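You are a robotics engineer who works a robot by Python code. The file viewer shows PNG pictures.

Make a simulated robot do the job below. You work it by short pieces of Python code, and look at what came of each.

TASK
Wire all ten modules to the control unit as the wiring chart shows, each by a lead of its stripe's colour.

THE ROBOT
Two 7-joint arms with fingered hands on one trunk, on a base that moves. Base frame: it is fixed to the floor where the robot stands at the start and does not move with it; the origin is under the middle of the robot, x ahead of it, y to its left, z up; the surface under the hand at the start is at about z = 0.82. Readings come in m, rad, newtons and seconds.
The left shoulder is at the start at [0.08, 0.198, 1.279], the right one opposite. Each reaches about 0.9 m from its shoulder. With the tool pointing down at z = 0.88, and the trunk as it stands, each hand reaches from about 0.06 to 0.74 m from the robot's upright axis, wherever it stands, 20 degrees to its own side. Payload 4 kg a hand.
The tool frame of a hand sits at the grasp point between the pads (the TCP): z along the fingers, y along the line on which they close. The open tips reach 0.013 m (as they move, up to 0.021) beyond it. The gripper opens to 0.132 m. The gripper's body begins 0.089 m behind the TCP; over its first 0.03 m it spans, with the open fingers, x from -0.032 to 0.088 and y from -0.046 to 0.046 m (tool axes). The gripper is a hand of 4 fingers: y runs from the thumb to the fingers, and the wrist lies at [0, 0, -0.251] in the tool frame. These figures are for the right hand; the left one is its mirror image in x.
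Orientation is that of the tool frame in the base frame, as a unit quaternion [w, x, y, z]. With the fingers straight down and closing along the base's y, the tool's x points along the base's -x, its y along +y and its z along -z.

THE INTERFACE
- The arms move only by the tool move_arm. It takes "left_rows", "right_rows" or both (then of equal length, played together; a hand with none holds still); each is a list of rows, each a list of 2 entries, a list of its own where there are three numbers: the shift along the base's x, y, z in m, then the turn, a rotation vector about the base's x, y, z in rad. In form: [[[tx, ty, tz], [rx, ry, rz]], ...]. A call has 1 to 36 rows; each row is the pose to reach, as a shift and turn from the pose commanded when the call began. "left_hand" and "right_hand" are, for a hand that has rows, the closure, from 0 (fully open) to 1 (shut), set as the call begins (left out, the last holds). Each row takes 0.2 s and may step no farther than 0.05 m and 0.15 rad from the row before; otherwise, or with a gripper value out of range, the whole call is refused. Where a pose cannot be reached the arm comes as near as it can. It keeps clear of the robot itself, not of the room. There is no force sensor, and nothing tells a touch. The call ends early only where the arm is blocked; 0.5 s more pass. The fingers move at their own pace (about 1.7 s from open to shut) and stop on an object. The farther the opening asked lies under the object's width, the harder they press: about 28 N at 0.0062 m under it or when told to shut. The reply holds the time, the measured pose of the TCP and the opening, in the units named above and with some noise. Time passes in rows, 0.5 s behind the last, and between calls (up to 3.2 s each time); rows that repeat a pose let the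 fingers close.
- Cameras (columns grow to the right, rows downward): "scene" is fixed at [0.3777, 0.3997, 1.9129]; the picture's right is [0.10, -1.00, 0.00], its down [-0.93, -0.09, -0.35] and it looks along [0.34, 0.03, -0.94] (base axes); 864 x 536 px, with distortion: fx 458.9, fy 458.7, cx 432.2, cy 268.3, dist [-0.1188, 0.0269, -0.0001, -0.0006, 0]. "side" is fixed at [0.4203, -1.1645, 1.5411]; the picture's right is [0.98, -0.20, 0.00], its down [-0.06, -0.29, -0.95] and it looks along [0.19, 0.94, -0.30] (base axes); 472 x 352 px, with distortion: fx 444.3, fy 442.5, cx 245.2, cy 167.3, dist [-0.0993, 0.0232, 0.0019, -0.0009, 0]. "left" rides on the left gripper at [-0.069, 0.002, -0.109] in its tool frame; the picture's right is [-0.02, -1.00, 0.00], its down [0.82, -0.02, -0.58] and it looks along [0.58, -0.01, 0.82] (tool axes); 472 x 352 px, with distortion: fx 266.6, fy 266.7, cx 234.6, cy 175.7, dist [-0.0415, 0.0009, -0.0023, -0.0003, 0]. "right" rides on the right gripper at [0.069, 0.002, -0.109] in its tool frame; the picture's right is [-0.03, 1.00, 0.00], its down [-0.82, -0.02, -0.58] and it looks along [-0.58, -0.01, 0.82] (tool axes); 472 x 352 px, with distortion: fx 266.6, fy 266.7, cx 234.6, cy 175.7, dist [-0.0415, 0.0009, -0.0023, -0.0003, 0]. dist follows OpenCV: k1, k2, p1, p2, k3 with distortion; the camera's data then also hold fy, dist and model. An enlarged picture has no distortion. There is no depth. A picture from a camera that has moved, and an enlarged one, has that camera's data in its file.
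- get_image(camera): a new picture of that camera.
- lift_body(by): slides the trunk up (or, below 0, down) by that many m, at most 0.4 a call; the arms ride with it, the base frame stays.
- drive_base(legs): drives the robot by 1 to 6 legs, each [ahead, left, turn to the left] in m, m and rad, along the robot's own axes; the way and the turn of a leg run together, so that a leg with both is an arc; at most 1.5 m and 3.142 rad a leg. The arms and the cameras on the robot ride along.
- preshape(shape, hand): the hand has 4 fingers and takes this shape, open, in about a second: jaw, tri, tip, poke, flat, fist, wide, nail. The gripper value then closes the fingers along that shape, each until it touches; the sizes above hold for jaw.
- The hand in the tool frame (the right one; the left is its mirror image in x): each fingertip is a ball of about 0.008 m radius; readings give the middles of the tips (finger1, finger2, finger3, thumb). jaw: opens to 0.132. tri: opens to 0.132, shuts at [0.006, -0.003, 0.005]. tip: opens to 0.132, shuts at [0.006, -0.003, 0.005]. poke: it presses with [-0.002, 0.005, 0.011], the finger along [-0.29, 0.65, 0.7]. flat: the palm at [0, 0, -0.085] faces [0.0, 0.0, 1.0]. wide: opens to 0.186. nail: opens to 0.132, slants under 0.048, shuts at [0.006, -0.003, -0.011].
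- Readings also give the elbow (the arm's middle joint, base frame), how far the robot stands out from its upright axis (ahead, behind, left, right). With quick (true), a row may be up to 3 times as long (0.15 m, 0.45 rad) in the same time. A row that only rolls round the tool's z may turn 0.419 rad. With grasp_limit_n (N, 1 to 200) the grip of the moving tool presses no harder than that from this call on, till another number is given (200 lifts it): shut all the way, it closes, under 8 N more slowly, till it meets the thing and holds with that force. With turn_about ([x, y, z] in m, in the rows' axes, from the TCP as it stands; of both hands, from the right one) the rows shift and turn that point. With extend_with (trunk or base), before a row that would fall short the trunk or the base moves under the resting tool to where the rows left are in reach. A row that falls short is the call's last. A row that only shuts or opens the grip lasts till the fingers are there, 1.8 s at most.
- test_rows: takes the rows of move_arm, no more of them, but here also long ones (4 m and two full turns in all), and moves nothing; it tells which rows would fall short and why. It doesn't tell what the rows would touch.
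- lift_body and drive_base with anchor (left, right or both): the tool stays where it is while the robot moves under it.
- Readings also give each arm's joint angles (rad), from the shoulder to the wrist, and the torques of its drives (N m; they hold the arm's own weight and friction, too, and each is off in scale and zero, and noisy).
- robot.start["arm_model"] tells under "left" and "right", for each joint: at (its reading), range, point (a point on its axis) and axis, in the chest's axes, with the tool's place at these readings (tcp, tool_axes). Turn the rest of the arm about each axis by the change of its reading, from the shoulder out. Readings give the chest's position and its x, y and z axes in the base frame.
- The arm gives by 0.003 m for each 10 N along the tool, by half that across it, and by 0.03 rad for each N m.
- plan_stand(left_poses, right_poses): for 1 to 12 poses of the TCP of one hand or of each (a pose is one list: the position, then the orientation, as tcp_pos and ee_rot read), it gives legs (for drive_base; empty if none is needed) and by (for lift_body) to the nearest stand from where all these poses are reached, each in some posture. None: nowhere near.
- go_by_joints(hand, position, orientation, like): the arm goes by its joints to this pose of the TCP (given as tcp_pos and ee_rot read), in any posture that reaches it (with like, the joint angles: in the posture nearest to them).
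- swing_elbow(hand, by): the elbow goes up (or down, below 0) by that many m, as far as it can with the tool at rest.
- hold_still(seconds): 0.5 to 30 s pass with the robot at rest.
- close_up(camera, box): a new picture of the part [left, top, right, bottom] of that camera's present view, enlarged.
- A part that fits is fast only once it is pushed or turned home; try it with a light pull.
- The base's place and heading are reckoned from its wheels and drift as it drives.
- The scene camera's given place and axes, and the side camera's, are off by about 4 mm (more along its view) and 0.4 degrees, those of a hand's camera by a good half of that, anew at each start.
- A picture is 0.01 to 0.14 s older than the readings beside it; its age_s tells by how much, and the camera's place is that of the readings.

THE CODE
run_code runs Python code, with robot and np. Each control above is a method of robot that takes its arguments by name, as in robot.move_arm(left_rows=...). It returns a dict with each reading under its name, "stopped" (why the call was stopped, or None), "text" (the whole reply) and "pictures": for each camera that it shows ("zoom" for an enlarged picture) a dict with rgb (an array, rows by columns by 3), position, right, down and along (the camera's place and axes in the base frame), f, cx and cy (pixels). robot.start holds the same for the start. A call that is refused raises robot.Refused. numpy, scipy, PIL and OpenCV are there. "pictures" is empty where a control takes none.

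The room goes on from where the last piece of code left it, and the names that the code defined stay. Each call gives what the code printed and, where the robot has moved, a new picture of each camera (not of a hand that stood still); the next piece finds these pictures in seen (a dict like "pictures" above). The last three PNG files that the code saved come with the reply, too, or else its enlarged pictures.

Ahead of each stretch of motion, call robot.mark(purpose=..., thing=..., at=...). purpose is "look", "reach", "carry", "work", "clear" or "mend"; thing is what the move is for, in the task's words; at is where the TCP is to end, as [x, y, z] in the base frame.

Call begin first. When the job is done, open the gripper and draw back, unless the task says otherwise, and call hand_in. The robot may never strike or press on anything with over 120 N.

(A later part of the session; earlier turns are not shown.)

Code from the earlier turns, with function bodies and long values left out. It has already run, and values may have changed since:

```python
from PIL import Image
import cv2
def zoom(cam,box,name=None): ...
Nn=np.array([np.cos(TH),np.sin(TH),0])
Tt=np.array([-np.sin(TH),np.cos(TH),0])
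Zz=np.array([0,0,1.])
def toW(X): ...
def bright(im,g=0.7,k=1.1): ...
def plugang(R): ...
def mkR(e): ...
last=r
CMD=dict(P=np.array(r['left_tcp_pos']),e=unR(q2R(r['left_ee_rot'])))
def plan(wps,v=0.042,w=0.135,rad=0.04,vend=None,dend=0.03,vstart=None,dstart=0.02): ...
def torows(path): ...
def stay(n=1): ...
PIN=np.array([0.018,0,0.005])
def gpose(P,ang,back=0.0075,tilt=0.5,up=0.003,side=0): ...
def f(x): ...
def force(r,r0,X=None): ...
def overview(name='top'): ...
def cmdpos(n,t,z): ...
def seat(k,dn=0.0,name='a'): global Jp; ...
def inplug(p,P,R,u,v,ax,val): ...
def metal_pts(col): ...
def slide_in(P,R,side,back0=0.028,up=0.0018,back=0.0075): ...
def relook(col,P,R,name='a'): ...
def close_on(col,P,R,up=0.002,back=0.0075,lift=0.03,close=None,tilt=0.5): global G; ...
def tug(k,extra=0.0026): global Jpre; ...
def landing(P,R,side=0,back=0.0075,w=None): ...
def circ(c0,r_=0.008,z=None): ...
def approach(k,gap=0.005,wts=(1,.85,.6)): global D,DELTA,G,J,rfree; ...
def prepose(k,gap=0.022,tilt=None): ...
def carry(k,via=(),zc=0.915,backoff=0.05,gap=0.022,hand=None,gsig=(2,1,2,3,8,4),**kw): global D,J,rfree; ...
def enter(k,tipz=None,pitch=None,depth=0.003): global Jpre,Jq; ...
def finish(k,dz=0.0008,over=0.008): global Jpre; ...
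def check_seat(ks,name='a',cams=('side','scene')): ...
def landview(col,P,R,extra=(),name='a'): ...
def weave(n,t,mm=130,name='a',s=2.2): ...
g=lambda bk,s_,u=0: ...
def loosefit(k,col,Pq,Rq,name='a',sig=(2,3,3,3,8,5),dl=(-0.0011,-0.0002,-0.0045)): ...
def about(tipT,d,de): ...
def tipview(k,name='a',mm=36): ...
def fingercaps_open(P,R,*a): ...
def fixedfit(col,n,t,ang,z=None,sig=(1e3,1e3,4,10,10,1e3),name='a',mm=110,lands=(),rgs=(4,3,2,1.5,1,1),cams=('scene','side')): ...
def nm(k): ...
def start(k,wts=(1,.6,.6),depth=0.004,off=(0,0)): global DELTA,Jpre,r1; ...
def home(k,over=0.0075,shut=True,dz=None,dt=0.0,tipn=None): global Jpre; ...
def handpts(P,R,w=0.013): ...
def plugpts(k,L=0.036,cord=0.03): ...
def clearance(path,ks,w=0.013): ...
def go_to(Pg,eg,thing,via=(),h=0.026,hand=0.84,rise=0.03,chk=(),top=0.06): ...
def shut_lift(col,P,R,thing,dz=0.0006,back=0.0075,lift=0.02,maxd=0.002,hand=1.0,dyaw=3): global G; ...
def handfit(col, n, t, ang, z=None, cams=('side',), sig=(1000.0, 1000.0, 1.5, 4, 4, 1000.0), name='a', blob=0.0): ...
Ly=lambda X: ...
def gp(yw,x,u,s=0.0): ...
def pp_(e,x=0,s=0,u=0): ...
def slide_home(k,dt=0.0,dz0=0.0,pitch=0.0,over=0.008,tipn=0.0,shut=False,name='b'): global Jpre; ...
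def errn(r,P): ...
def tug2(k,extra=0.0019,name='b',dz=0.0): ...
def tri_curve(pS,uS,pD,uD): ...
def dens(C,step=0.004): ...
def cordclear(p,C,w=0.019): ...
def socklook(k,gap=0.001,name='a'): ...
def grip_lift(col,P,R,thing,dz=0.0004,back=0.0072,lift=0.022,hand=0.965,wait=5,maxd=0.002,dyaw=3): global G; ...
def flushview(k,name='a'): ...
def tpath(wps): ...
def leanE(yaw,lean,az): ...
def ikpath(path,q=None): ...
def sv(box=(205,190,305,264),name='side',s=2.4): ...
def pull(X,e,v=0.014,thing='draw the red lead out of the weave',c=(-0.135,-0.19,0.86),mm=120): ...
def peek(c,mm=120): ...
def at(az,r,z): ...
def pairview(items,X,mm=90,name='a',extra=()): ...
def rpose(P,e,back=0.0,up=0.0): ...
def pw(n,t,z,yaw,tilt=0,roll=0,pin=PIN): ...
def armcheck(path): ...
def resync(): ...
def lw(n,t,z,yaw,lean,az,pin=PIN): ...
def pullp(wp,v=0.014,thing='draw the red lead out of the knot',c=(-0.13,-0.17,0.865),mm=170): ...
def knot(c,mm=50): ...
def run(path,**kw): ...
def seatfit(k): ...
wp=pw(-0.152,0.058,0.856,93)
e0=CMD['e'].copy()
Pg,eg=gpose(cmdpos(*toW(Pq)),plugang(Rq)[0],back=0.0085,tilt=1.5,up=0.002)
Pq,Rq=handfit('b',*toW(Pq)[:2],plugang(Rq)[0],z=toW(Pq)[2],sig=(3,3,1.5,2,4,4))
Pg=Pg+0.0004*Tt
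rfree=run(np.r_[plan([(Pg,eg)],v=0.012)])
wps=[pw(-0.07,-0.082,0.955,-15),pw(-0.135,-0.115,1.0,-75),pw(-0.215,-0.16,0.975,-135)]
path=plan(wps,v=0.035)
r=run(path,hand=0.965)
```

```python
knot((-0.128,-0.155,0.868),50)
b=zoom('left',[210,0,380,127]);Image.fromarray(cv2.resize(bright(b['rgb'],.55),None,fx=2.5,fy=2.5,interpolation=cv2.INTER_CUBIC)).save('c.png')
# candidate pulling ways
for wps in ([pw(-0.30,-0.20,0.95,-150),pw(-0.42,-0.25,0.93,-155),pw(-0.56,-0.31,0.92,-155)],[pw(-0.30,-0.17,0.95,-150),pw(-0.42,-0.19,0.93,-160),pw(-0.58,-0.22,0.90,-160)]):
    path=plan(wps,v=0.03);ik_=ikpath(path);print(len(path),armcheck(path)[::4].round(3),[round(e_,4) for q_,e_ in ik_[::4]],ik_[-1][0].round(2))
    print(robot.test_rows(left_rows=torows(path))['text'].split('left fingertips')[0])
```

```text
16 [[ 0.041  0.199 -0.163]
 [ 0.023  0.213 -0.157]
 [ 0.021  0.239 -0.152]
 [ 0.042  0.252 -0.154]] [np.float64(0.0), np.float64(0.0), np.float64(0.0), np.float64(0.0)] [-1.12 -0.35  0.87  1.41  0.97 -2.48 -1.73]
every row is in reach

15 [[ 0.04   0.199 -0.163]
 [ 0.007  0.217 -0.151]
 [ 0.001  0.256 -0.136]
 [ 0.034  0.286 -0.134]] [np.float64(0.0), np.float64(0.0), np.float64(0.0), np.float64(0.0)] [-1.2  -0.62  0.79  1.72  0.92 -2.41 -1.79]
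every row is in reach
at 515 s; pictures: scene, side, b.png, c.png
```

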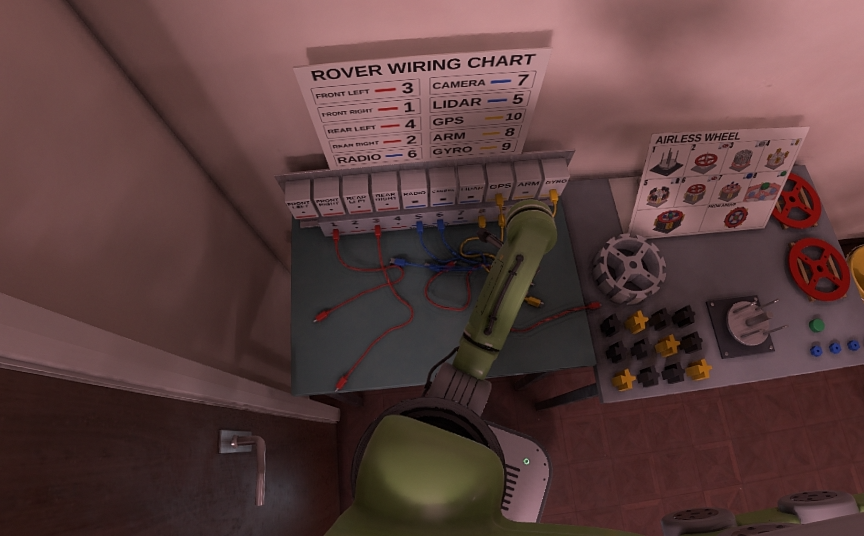

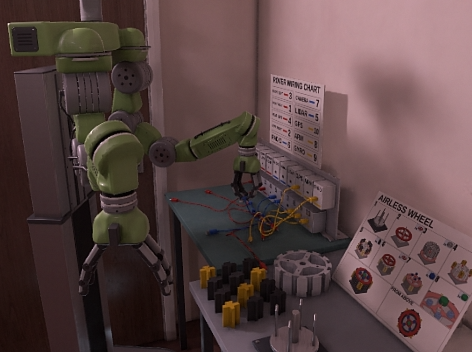

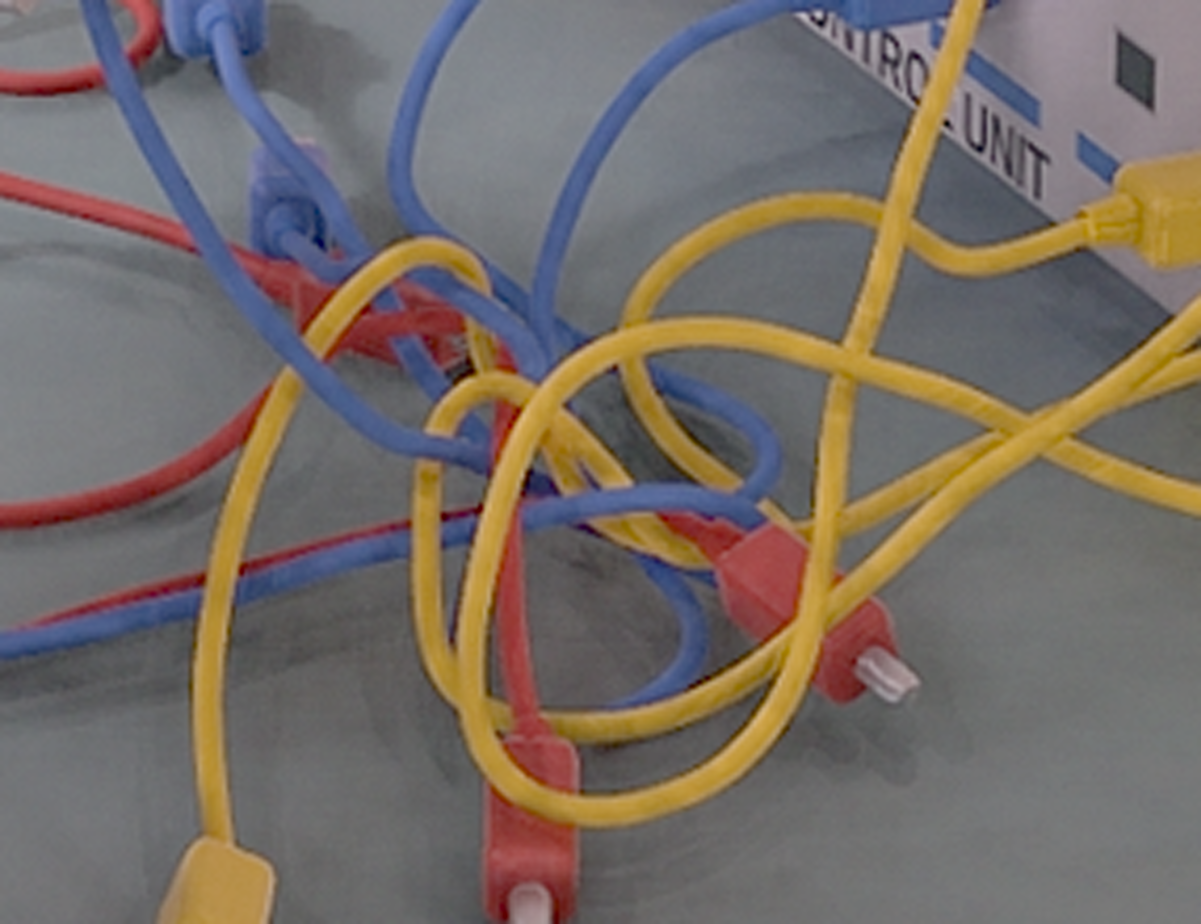

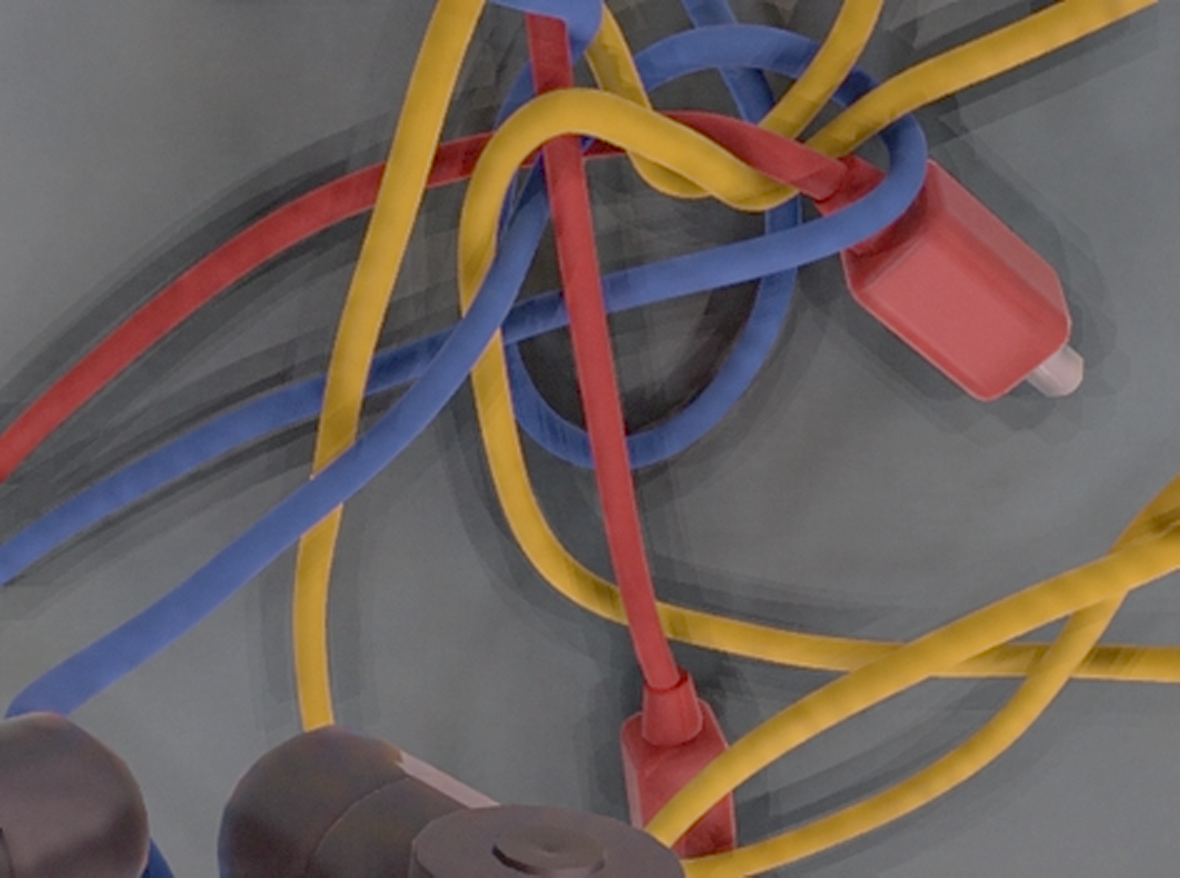

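```python
rfree=last
wps=[pw(-0.30,-0.20,0.95,-150),pw(-0.385,-0.235,0.935,-155)]
path=plan(wps,v=0.02)
robot.mark(purpose='mend',thing='draw the blue lead out of the knot',at=path[-1,:3].tolist())
r=run(path,hand=0.985);print(force(r,rfree),r['left_fingertips'])
peek((-0.16,-0.16,0.87),220)
```

```text
t 518.2 stop None W [-0.3669 -0.2273  0.9434] e [-155.18    0.22   -0.07] err mm [ 1.2   0.31 -0.2 ] w 0.0 q [-0.567, -0.45, 0.906, 1.503, 1.038, -2.566, -2.222] cz 1.3986
(array([-2.2, -0.4, -1.6]), 4.2) [[-0.0181, 0.0059, 0.0064], [0.0182, 0.0128, 0.0052], [0.0182, -0.0125, 0.0059], [-0.0179, -0.0023, 0.0053]]
at 519 s; pictures: scene, left, side, b.png, c.png
```

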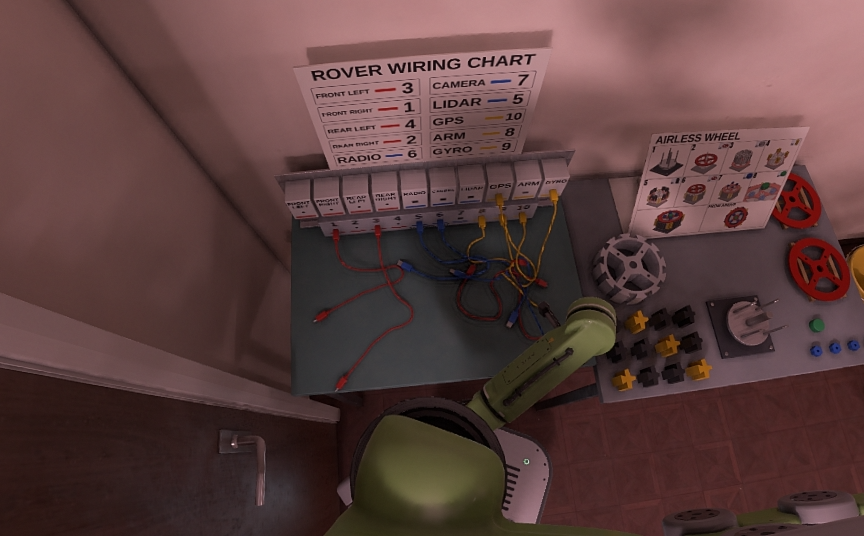

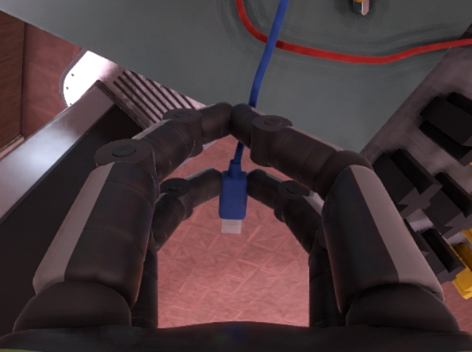

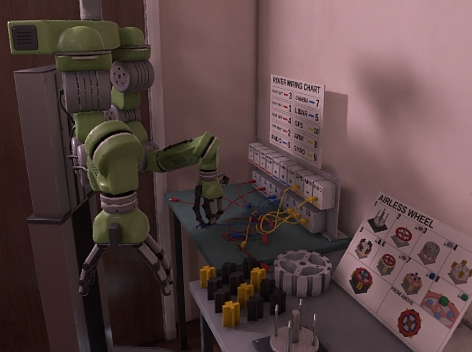

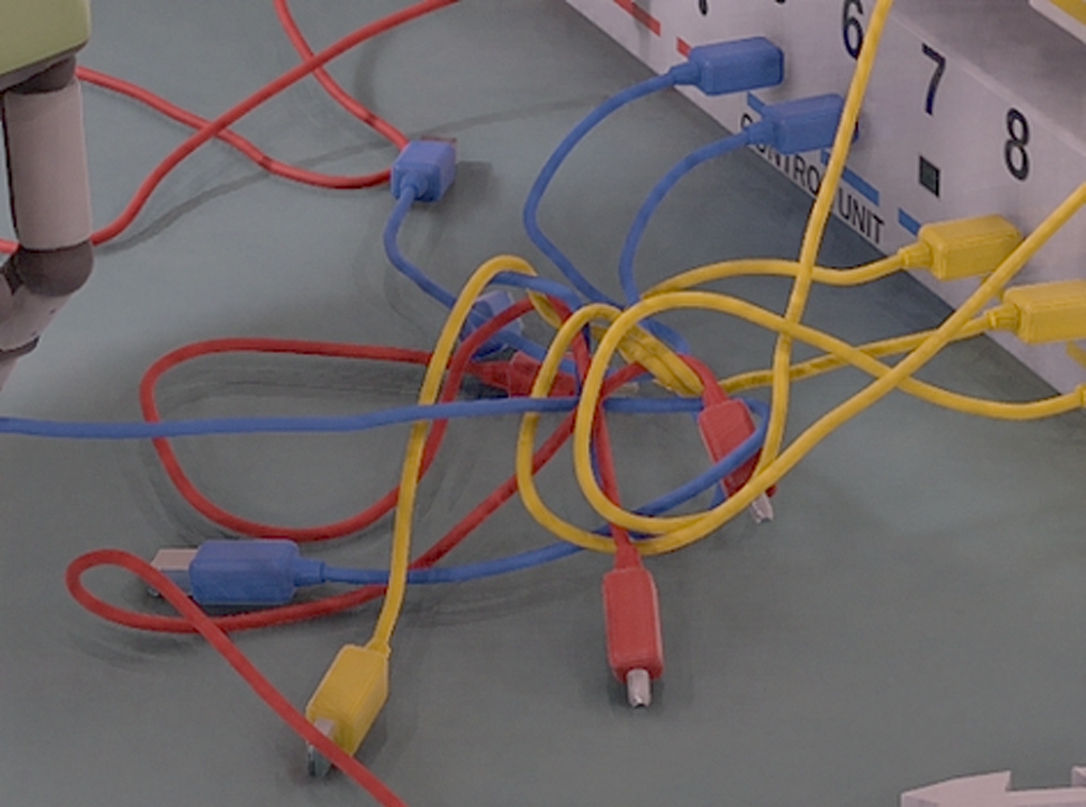

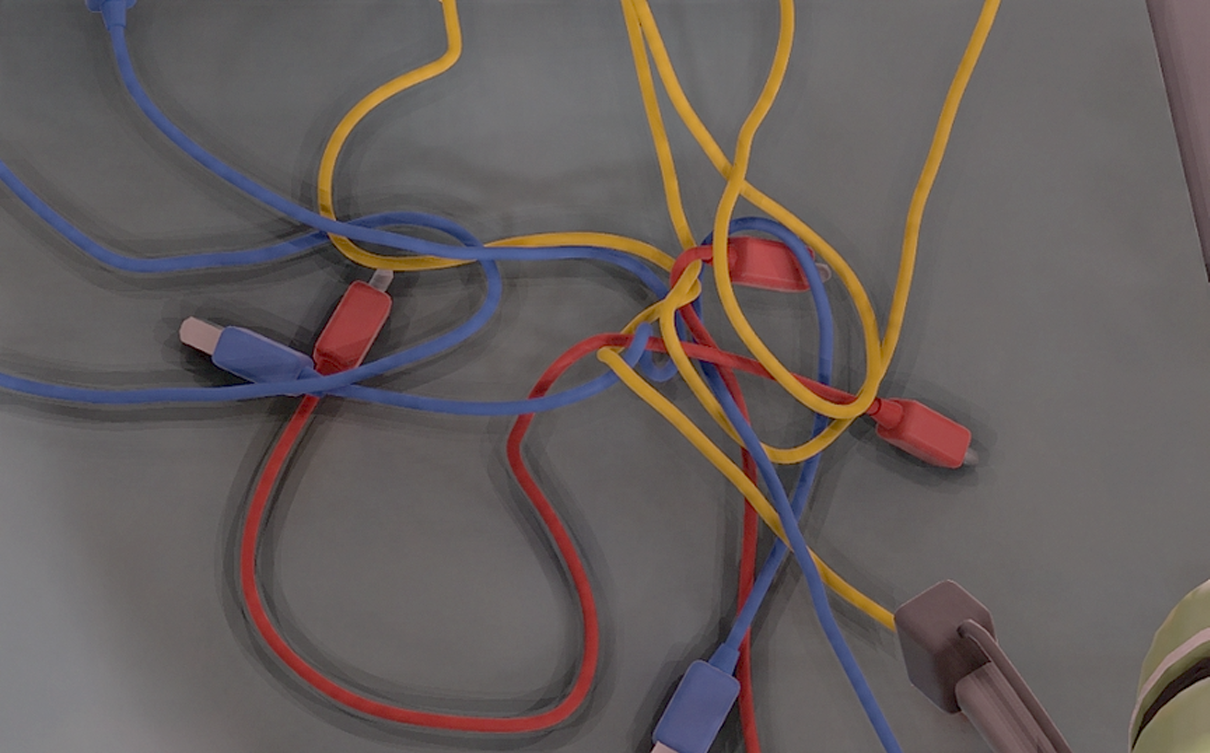

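```python
wp=pw(-0.45,-0.262,0.925,-157)
robot.mark(purpose='mend',thing='draw the blue lead out of the knot',at=wp[0].tolist())
r=run(plan([wp],v=0.016));print(force(r,rfree),[t[1] for t in r['left_fingertips']])
peek((-0.15,-0.18,0.865),170)
```

```text
t 521.1 stop None W [-0.4318 -0.2549  0.9324] e [-157.1     0.08   -0.51] err mm [ 0.99  0.26 -1.2 ] w 0.0 q [-0.782, -0.466, 0.908, 1.484, 0.991, -2.505, -2.089] cz 1.3986
(array([ 0.6, -1. , -3.4]), 6.3) [0.0059, 0.0128, -0.0125, -0.0023]
at 522 s; pictures: scene, left, side, b.png, c.png
```

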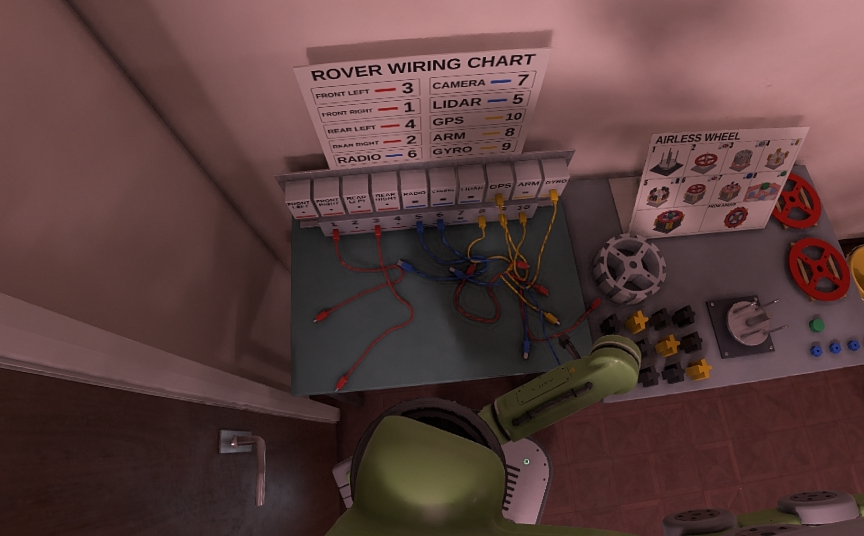

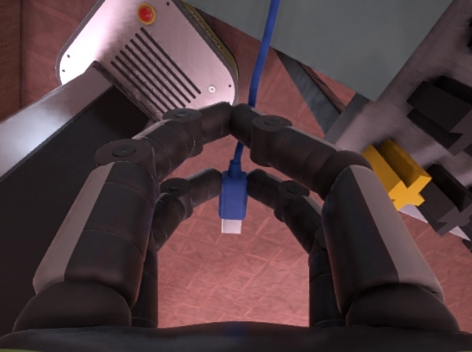

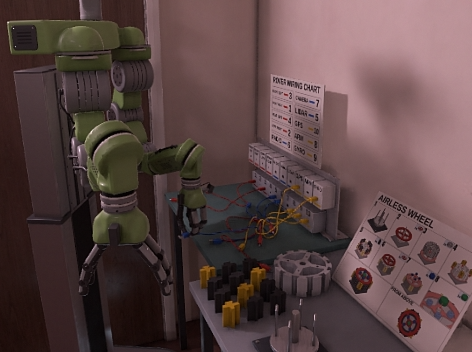

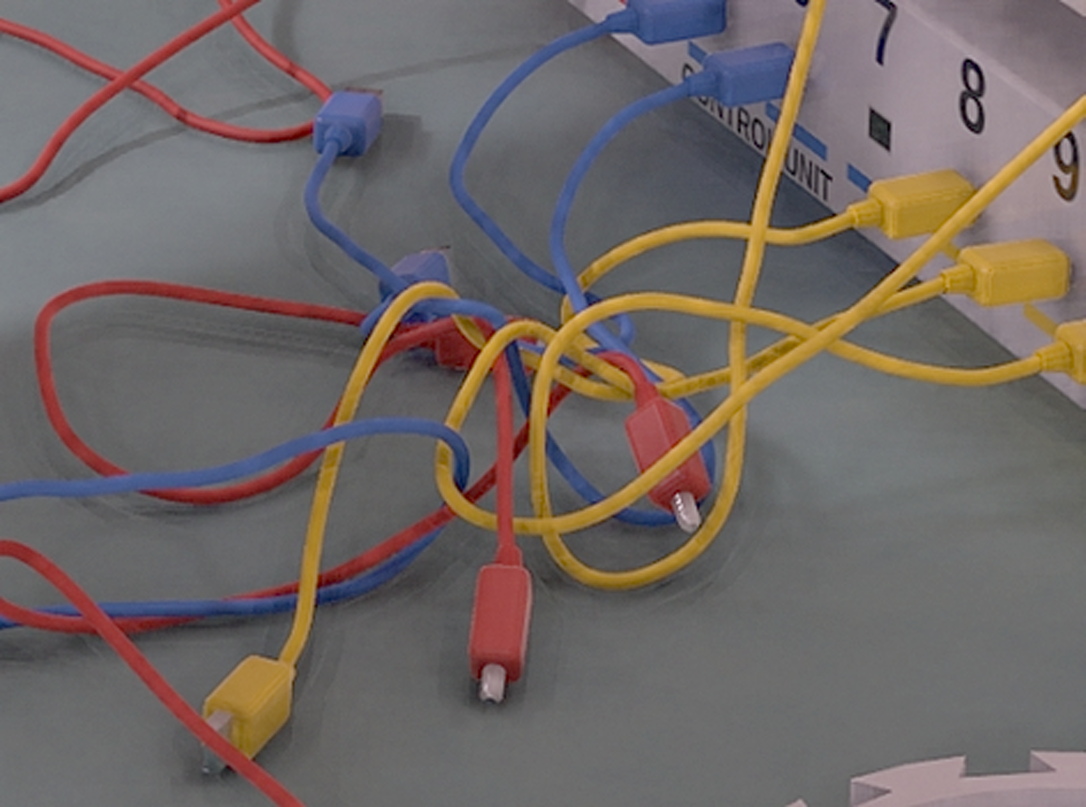

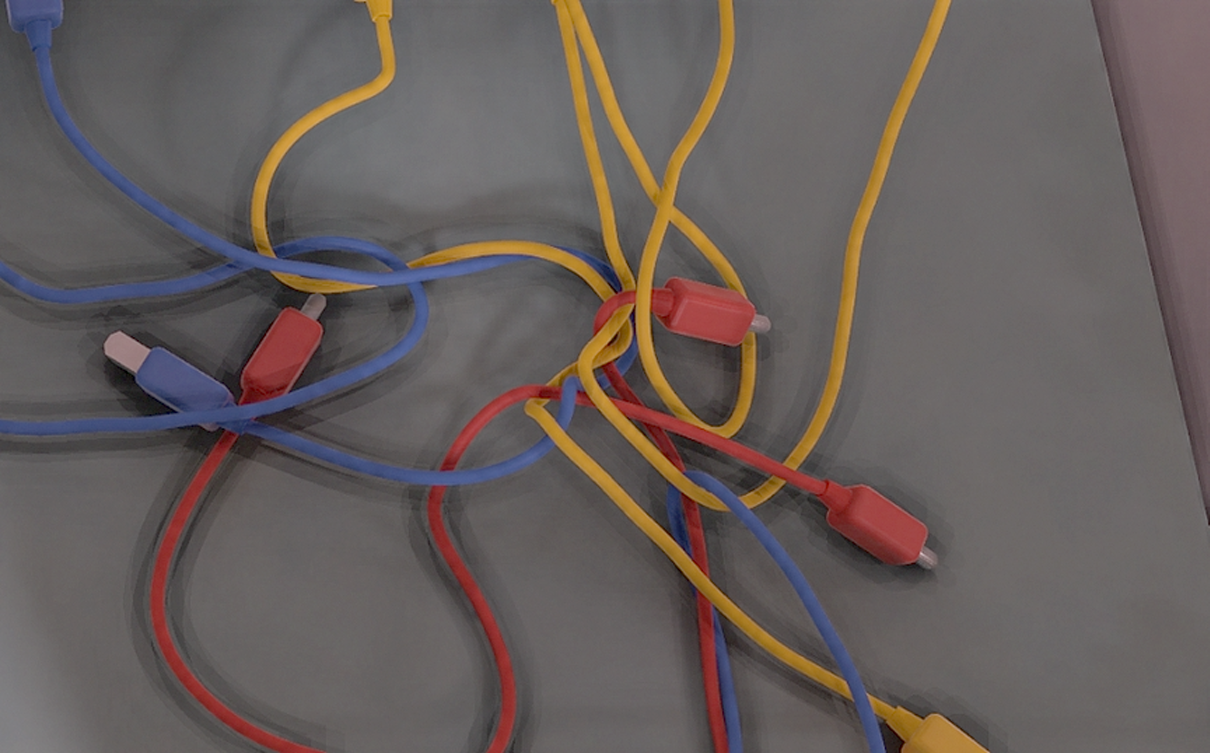

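```python
print('right tcp',toW(np.array(last['right_tcp_pos'])),'elbow',toW(np.array(last['right_elbow'])) if 'right_elbow' in last else [k for k in last if 'elbow' in k])
for tg in [(-0.62,-0.33,0.95,-157),(-0.66,-0.35,0.95,-157),(-0.60,-0.33,1.08,-157),(-0.55,-0.33,1.17,-157),(-0.64,-0.28,1.0,-165)]:
    path=plan([pw(*tg)],v=0.03);print(tg,round(np.linalg.norm(np.array(tg[:3])-[-0.19,-0.19,0.87]),3),armcheck(path)[-1].round(3),ikpath(path)[-1][0].round(2),robot.test_rows(left_rows=torows(path))['text'].split('left fingertips')[0].strip()[:200])
overview()
```

```text
right tcp [-0.6996 -0.7734  1.1036] elbow [-0.7094 -0.4813  1.2489]
(-0.62, -0.33, 0.95, -157) 0.459 [ 0.062  0.247 -0.158] [-1.28 -0.32  1.03  1.23  0.99 -2.51 -1.59] every row is in reach
(-0.66, -0.35, 0.95, -157) 0.503 [ 0.07   0.23  -0.164] [-1.37 -0.21  0.99  1.13  0.96 -2.47 -1.53] left hand would fall short: row 8, 9, 10 (row 8: the arm would meet the other arm; short by 0.012 m and 0.0 rad; no clear posture reaches the last pose from here; it does with the base -0.071 m ahead 
(-0.6, -0.33, 1.08, -157) 0.481 [ 0.051  0.267 -0.149] [-1.23 -0.47  1.64  0.91  1.28 -2.84 -1.36] left hand would fall short: row 9, 10 (row 9: joint 3, 6 at its end (1 is at the shoulder); short by 0.007 m and 0.0 rad; no clear posture reaches the last pose from here; it does with the base 0.0 m 
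(-0.55, -0.33, 1.17, -157) 0.489 [ 0.046  0.255 -0.153] [-1.09 -0.41  1.64  0.98  1.28 -2.84 -1.49] left hand would fall short: row 7, 8, 9, 10, 11, 12 (row 7: joint 3, 6 at its end (1 is at the shoulder); short by 0.014 m and 0.0 rad; no clear posture reaches the last pose from here; it does with t
(-0.64, -0.28, 1.0, -165) 0.477 [ 0.057  0.287 -0.139] [-1.36 -0.59  1.34  1.27  1.15 -2.7  -1.49] left hand would fall short: row 9 (row 9: the arm would meet the other arm; short by 0.006 m and 0.0 rad; no clear posture reaches the last pose from here; it does with the base -0.071 m ahead and 0.0
at 522 s; pictures: scene, side, top.png
```

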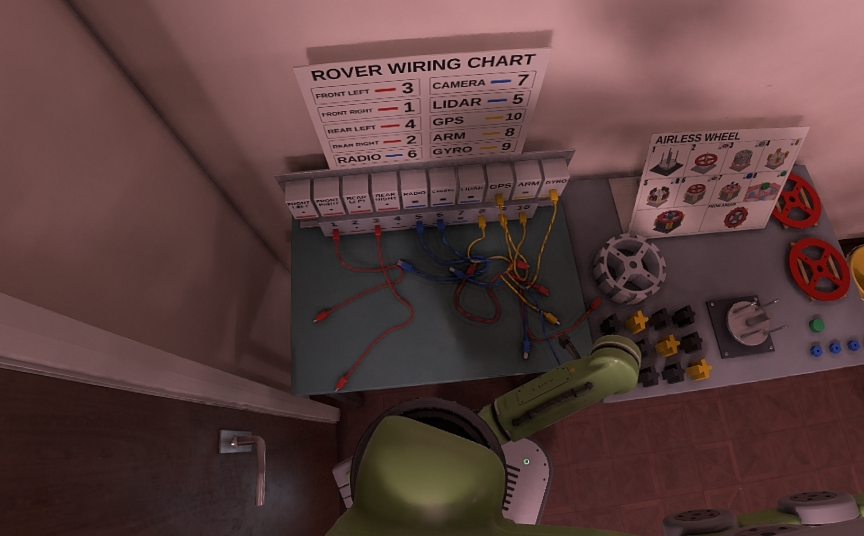

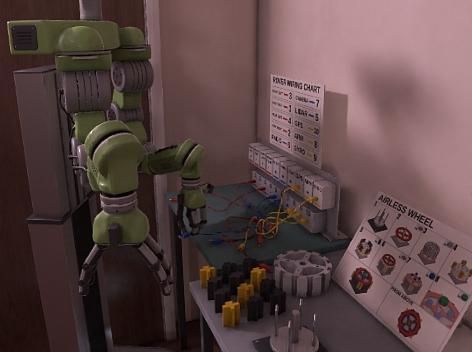

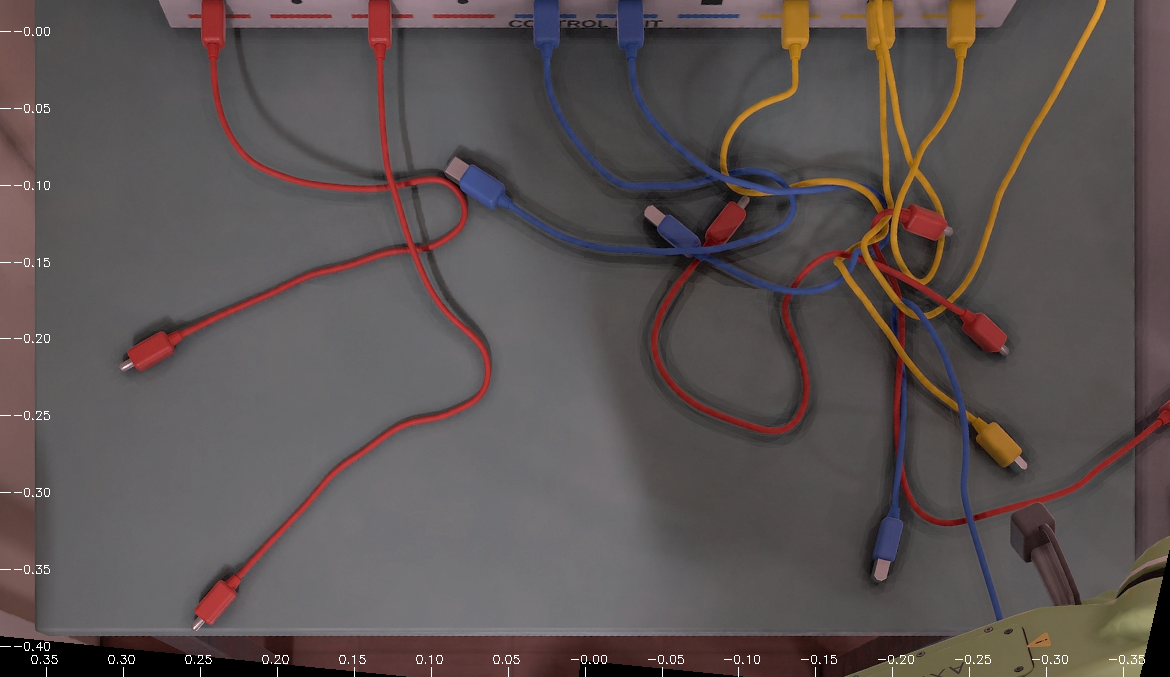

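```python
for tg,ln in [((-0.70,-0.33,0.93),35),((-0.72,-0.30,0.93),40),((-0.69,-0.30,1.0),40),((-0.68,-0.28,1.05),45)]:
    wps=[lw(-0.56,-0.29,0.95,-160,12,-160),lw(*tg,-163,ln,-163)]
    path=plan(wps,v=0.03);print(tg,round(np.linalg.norm(np.array(tg[:3])-[-0.19,-0.19,0.87]),3),armcheck(path)[-1].round(3),ikpath(path)[-1][0].round(2),robot.test_rows(left_rows=torows(path))['text'].split('left fingertips')[0].strip()[:200])
print('robot axis',toW(np.array(last['chest position'])),[k for k in last if 'stand' in k or 'base' in k])
```

```text
(-0.7, -0.33, 0.93) 0.532 [ 0.05   0.252 -0.155] [-1.13 -0.38  0.75  1.44  1.21 -1.94 -2.14] every row is in reach
(-0.72, -0.3, 0.93) 0.545 [ 0.044  0.267 -0.148] [-1.14 -0.49  0.72  1.53  1.24 -1.84 -2.2 ] every row is in reach
(-0.69, -0.3, 1.0) 0.528 [ 0.031  0.273 -0.141] [-1.04 -0.57  0.94  1.56  1.42 -2.12 -2.02] every row is in reach
(-0.68, -0.28, 1.05) 0.53 [ 0.014  0.283 -0.128] [-0.94 -0.7   1.08  1.62  1.61 -2.24 -1.95] every row is in reach
robot axis [-0.6974 -0.0897  1.3986] ['stands out']
at 522 s; pictures: scene, side
```

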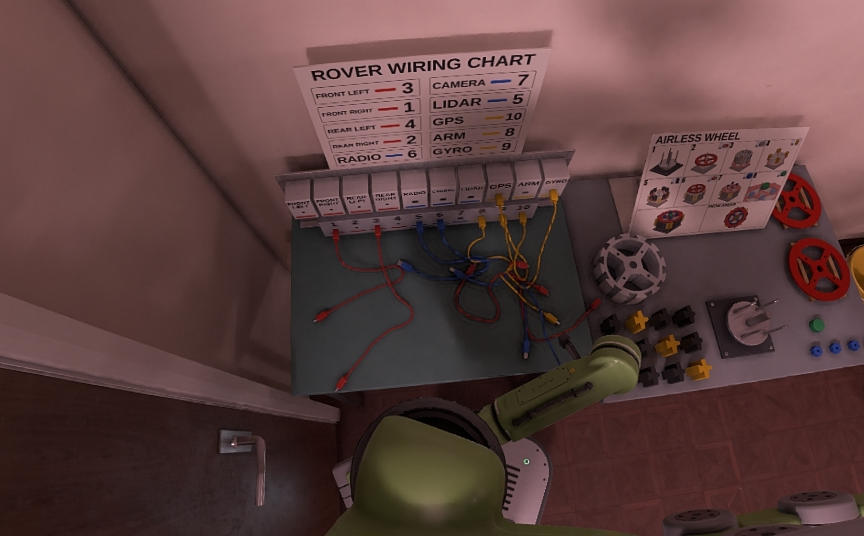

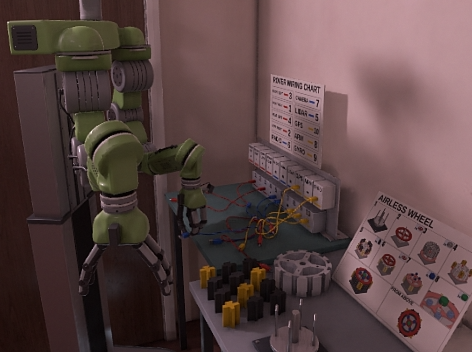

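```python
wp=lw(-0.575,-0.283,0.975,-160,17,-160)
robot.mark(purpose='mend',thing='draw the blue lead out of the knot',at=wp[0].tolist())
r=run(plan([wp],v=0.018));print(force(r,rfree),[t[1] for t in r['left_fingertips']])
peek((-0.2,-0.19,0.865),220)
```

```text
t 524.8 stop None W [-0.5554 -0.2758  0.9762] e [-159.79   16.88   -0.34] err mm [ 1.42  0.99 -1.92] w 0.0 q [-0.953, -0.606, 1.103, 1.484, 1.269, -2.471, -1.881] cz 1.3984
(array([-3.2,  0.9, -1. ]), 6.3) [0.0059, 0.0128, -0.0125, -0.002]
at 526 s; pictures: scene, left, side, b.png, c.png
```

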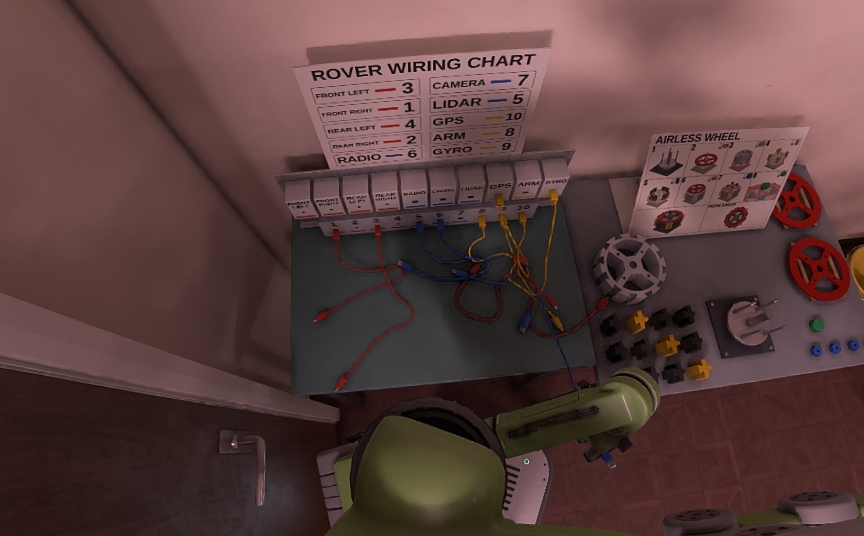

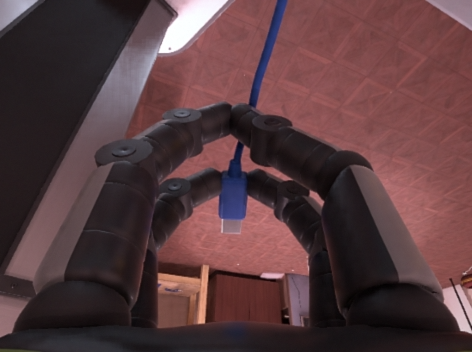

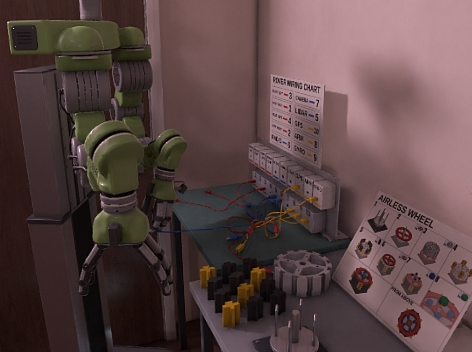

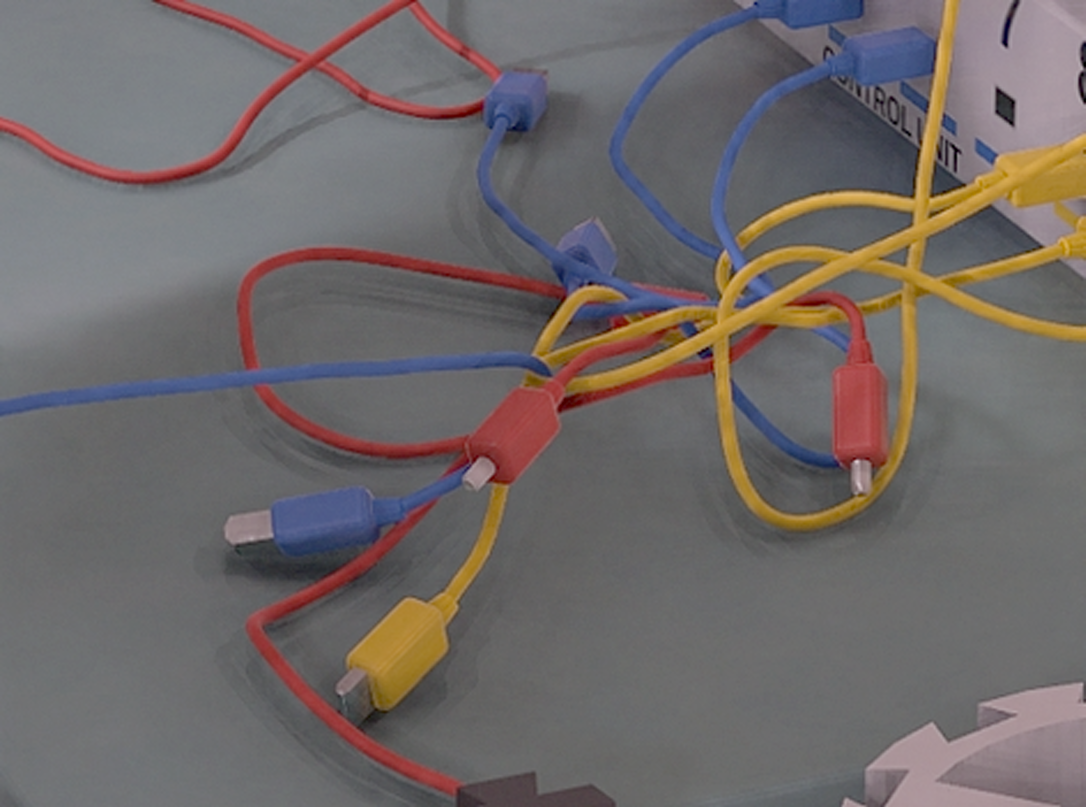

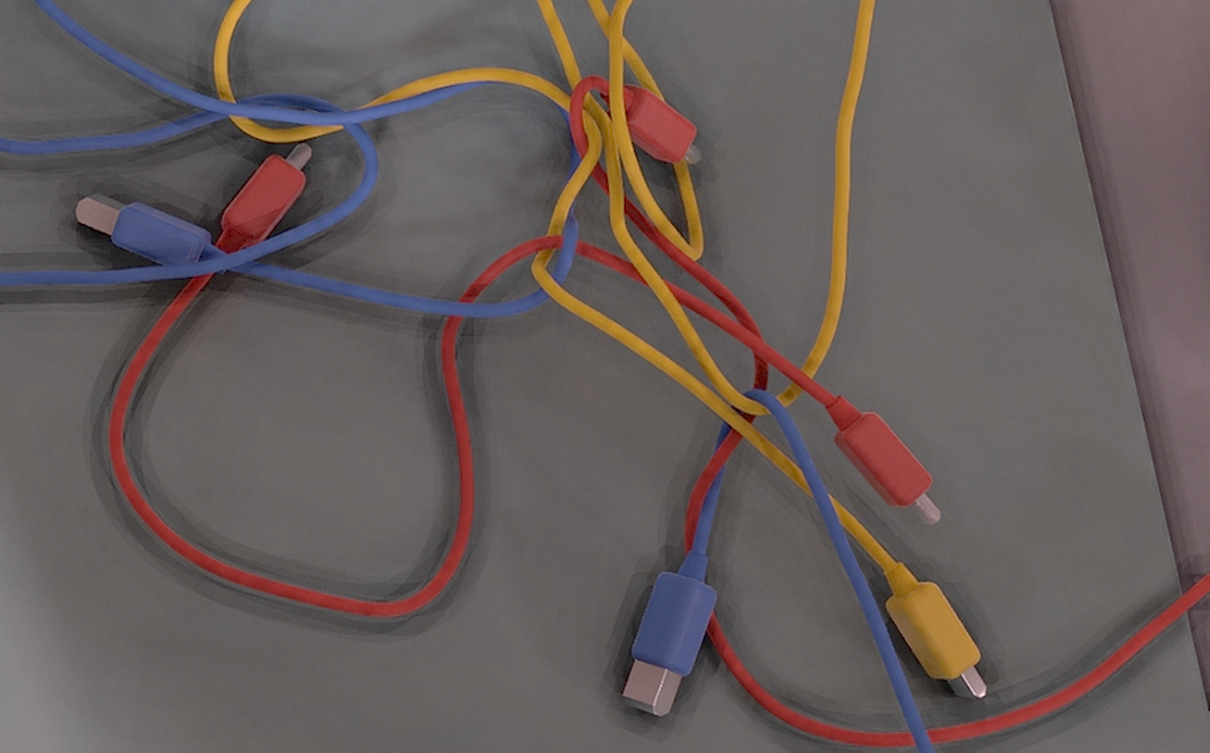

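```python
r0=last
wp=lw(-0.64,-0.285,1.03,-162,33,-162)
robot.mark(purpose='mend',thing='draw the blue lead out of the knot',at=wp[0].tolist())
r=run(plan([wp],v=0.012));print(force(r,r0),[t[1] for t in r['left_fingertips']])
peek((-0.2,-0.19,0.875),220)
```

```text
t 528.0 stop None W [-0.6206 -0.2782  1.0273] e [-161.68   32.85   -0.4 ] err mm [ 1.89  1.47 -0.69] w 0.0 q [-0.956, -0.688, 1.182, 1.531, 1.497, -2.388, -1.862] cz 1.3982
(array([-5.4, -1.4,  0. ]), 1.8) [0.007, 0.0128, -0.0125, -0.002]
at 529 s; pictures: scene, left, side, b.png, c.png
```

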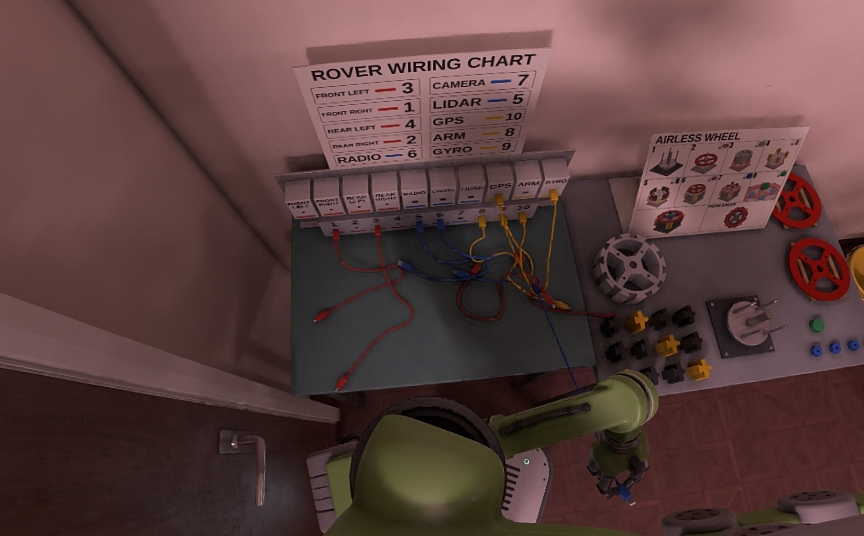

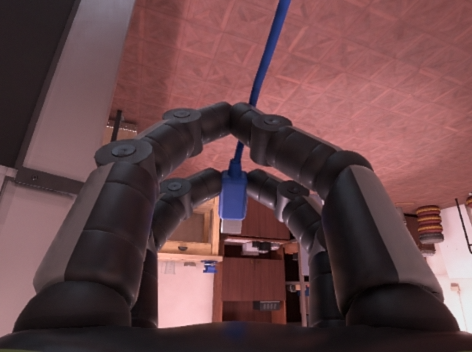

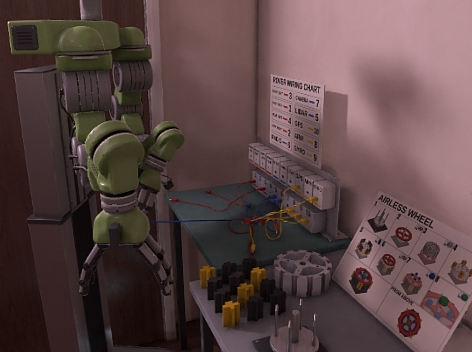

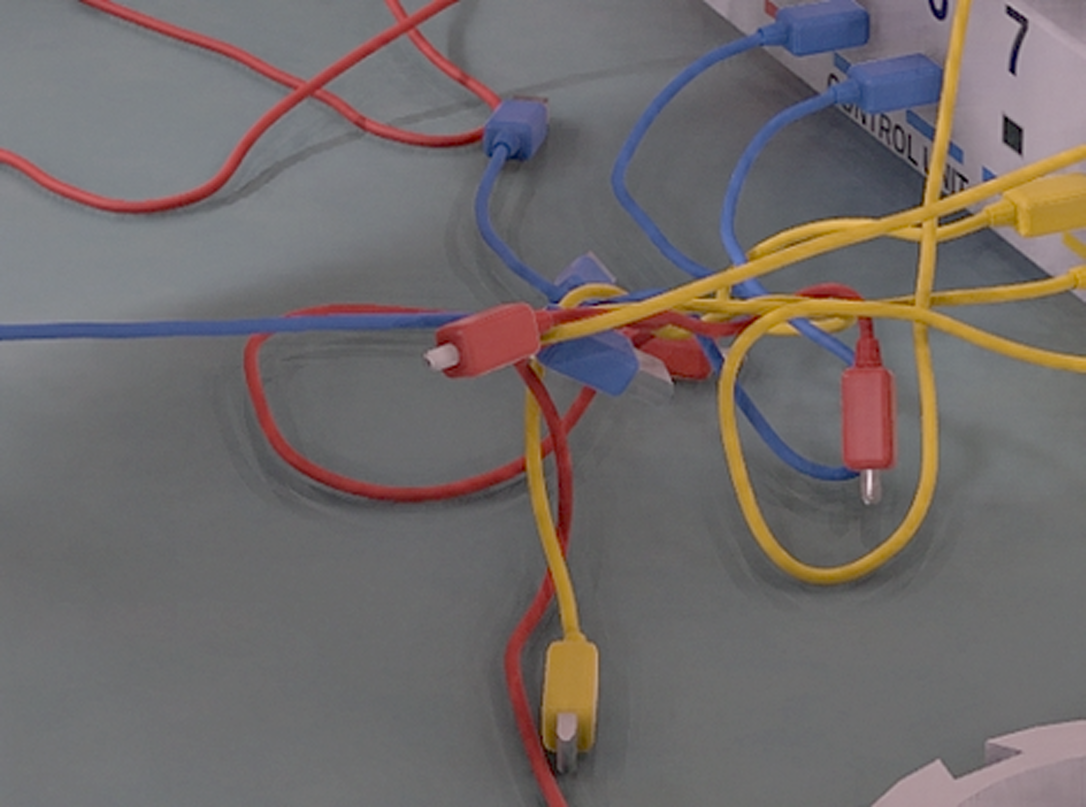

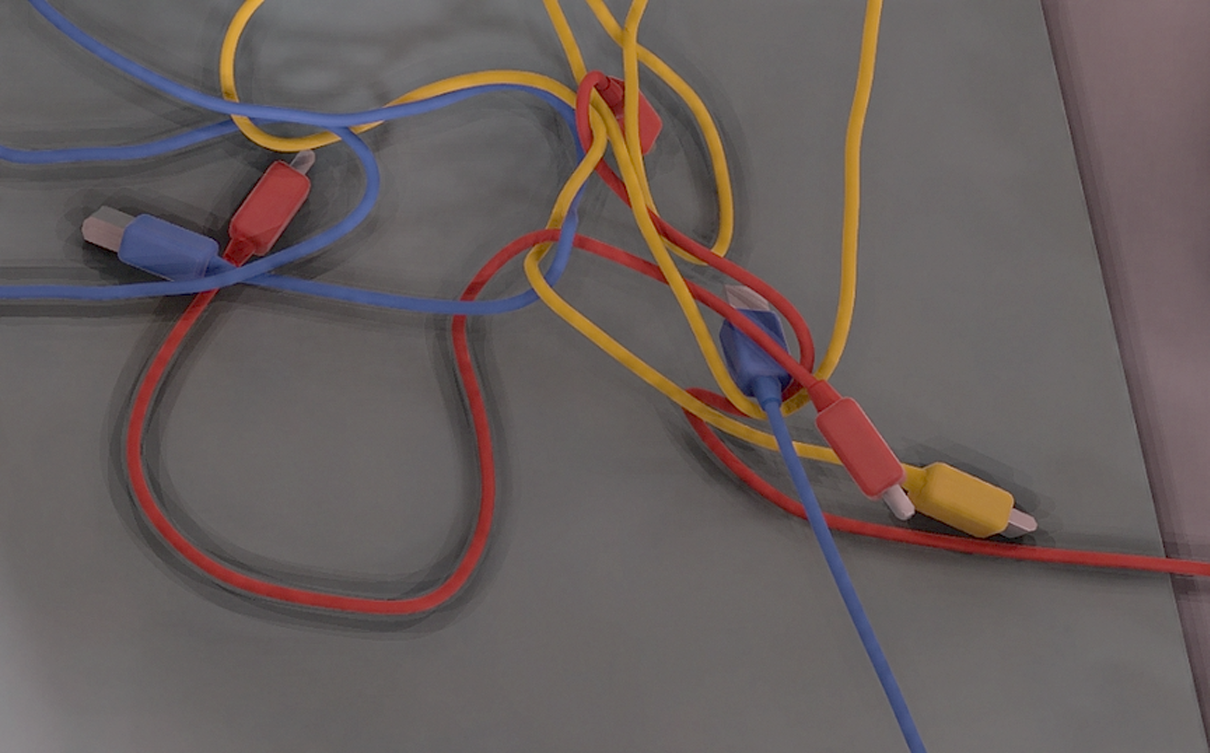

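```python
best=None
for tg,ln,az in [((-0.535,-0.27,1.20),50,-162),((-0.535,-0.27,1.20),60,-175),((-0.56,-0.28,1.17),50,-165),((-0.52,-0.33,1.19),45,-162)]:
    wps=[lw(-0.605,-0.28,1.08,-162,38,-162),lw(*tg,-162,ln,az)]
    path=plan(wps,v=0.025);ik_=ikpath(path);print(tg,ln,armcheck(path)[-1].round(3),ik_[-1][0].round(2),round(max(e_ for q_,e_ in ik_),4))
    t_=robot.test_rows(left_rows=torows(path))['text'].split('left fingertips')[0].strip()[:160];print(t_)
    if 'every row' in t_: best=path;break
if best is not None:
    r0=last;robot.mark(purpose='mend',thing='draw the blue lead out of the knot',at=best[-1,:3].tolist())
    r=run(best);print(force(r,r0),[t[1] for t in r['left_fingertips']])
    peek((-0.2,-0.19,0.9),220)
```

```text
(-0.535, -0.27, 1.2) 50 [-0.024  0.25  -0.122] [-0.49 -0.75  1.64  1.25  2.34 -2.84 -1.56] 0.0395
left hand would fall short: row 7, 8, 9, 10 (row 7: joint 3, 6 at its end (1 is at the shoulder); short by 0.019 m and 0.017 rad; no clear posture reaches the l
(-0.535, -0.27, 1.2) 60 [-0.009  0.244 -0.135] [-0.52 -0.63  1.64  0.96  2.49 -2.84 -1.5 ] 0.064
left hand would fall short: row 6, 7, 8, 9, 10 (row 6: joint 3, 6 at its end (1 is at the shoulder); short by 0.015 m and 0.052 rad; no clear posture reaches th
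(-0.56, -0.28, 1.17) 50 [-0.019  0.256 -0.124] [-0.56 -0.74  1.64  1.17  2.3  -2.84 -1.57] 0.0195
left hand would fall short: row 7, 8, 9 (row 7: joint 3, 6 at its end (1 is at the shoulder); short by 0.01 m and 0.017 rad; no clear posture reaches the last p
(-0.52, -0.33, 1.19) 45 [ 0.018  0.233 -0.152] [-0.57 -0.43  1.64  0.91  2.21 -2.84 -1.6 ] 0.0221
left hand would fall short: row 8, 9, 10, 11 (row 8: joint 3, 6 at its end (1 is at the shoulder); short by 0.011 m and 0.0 rad; no clear posture reaches the la
at 534 s; pictures: scene, side
```

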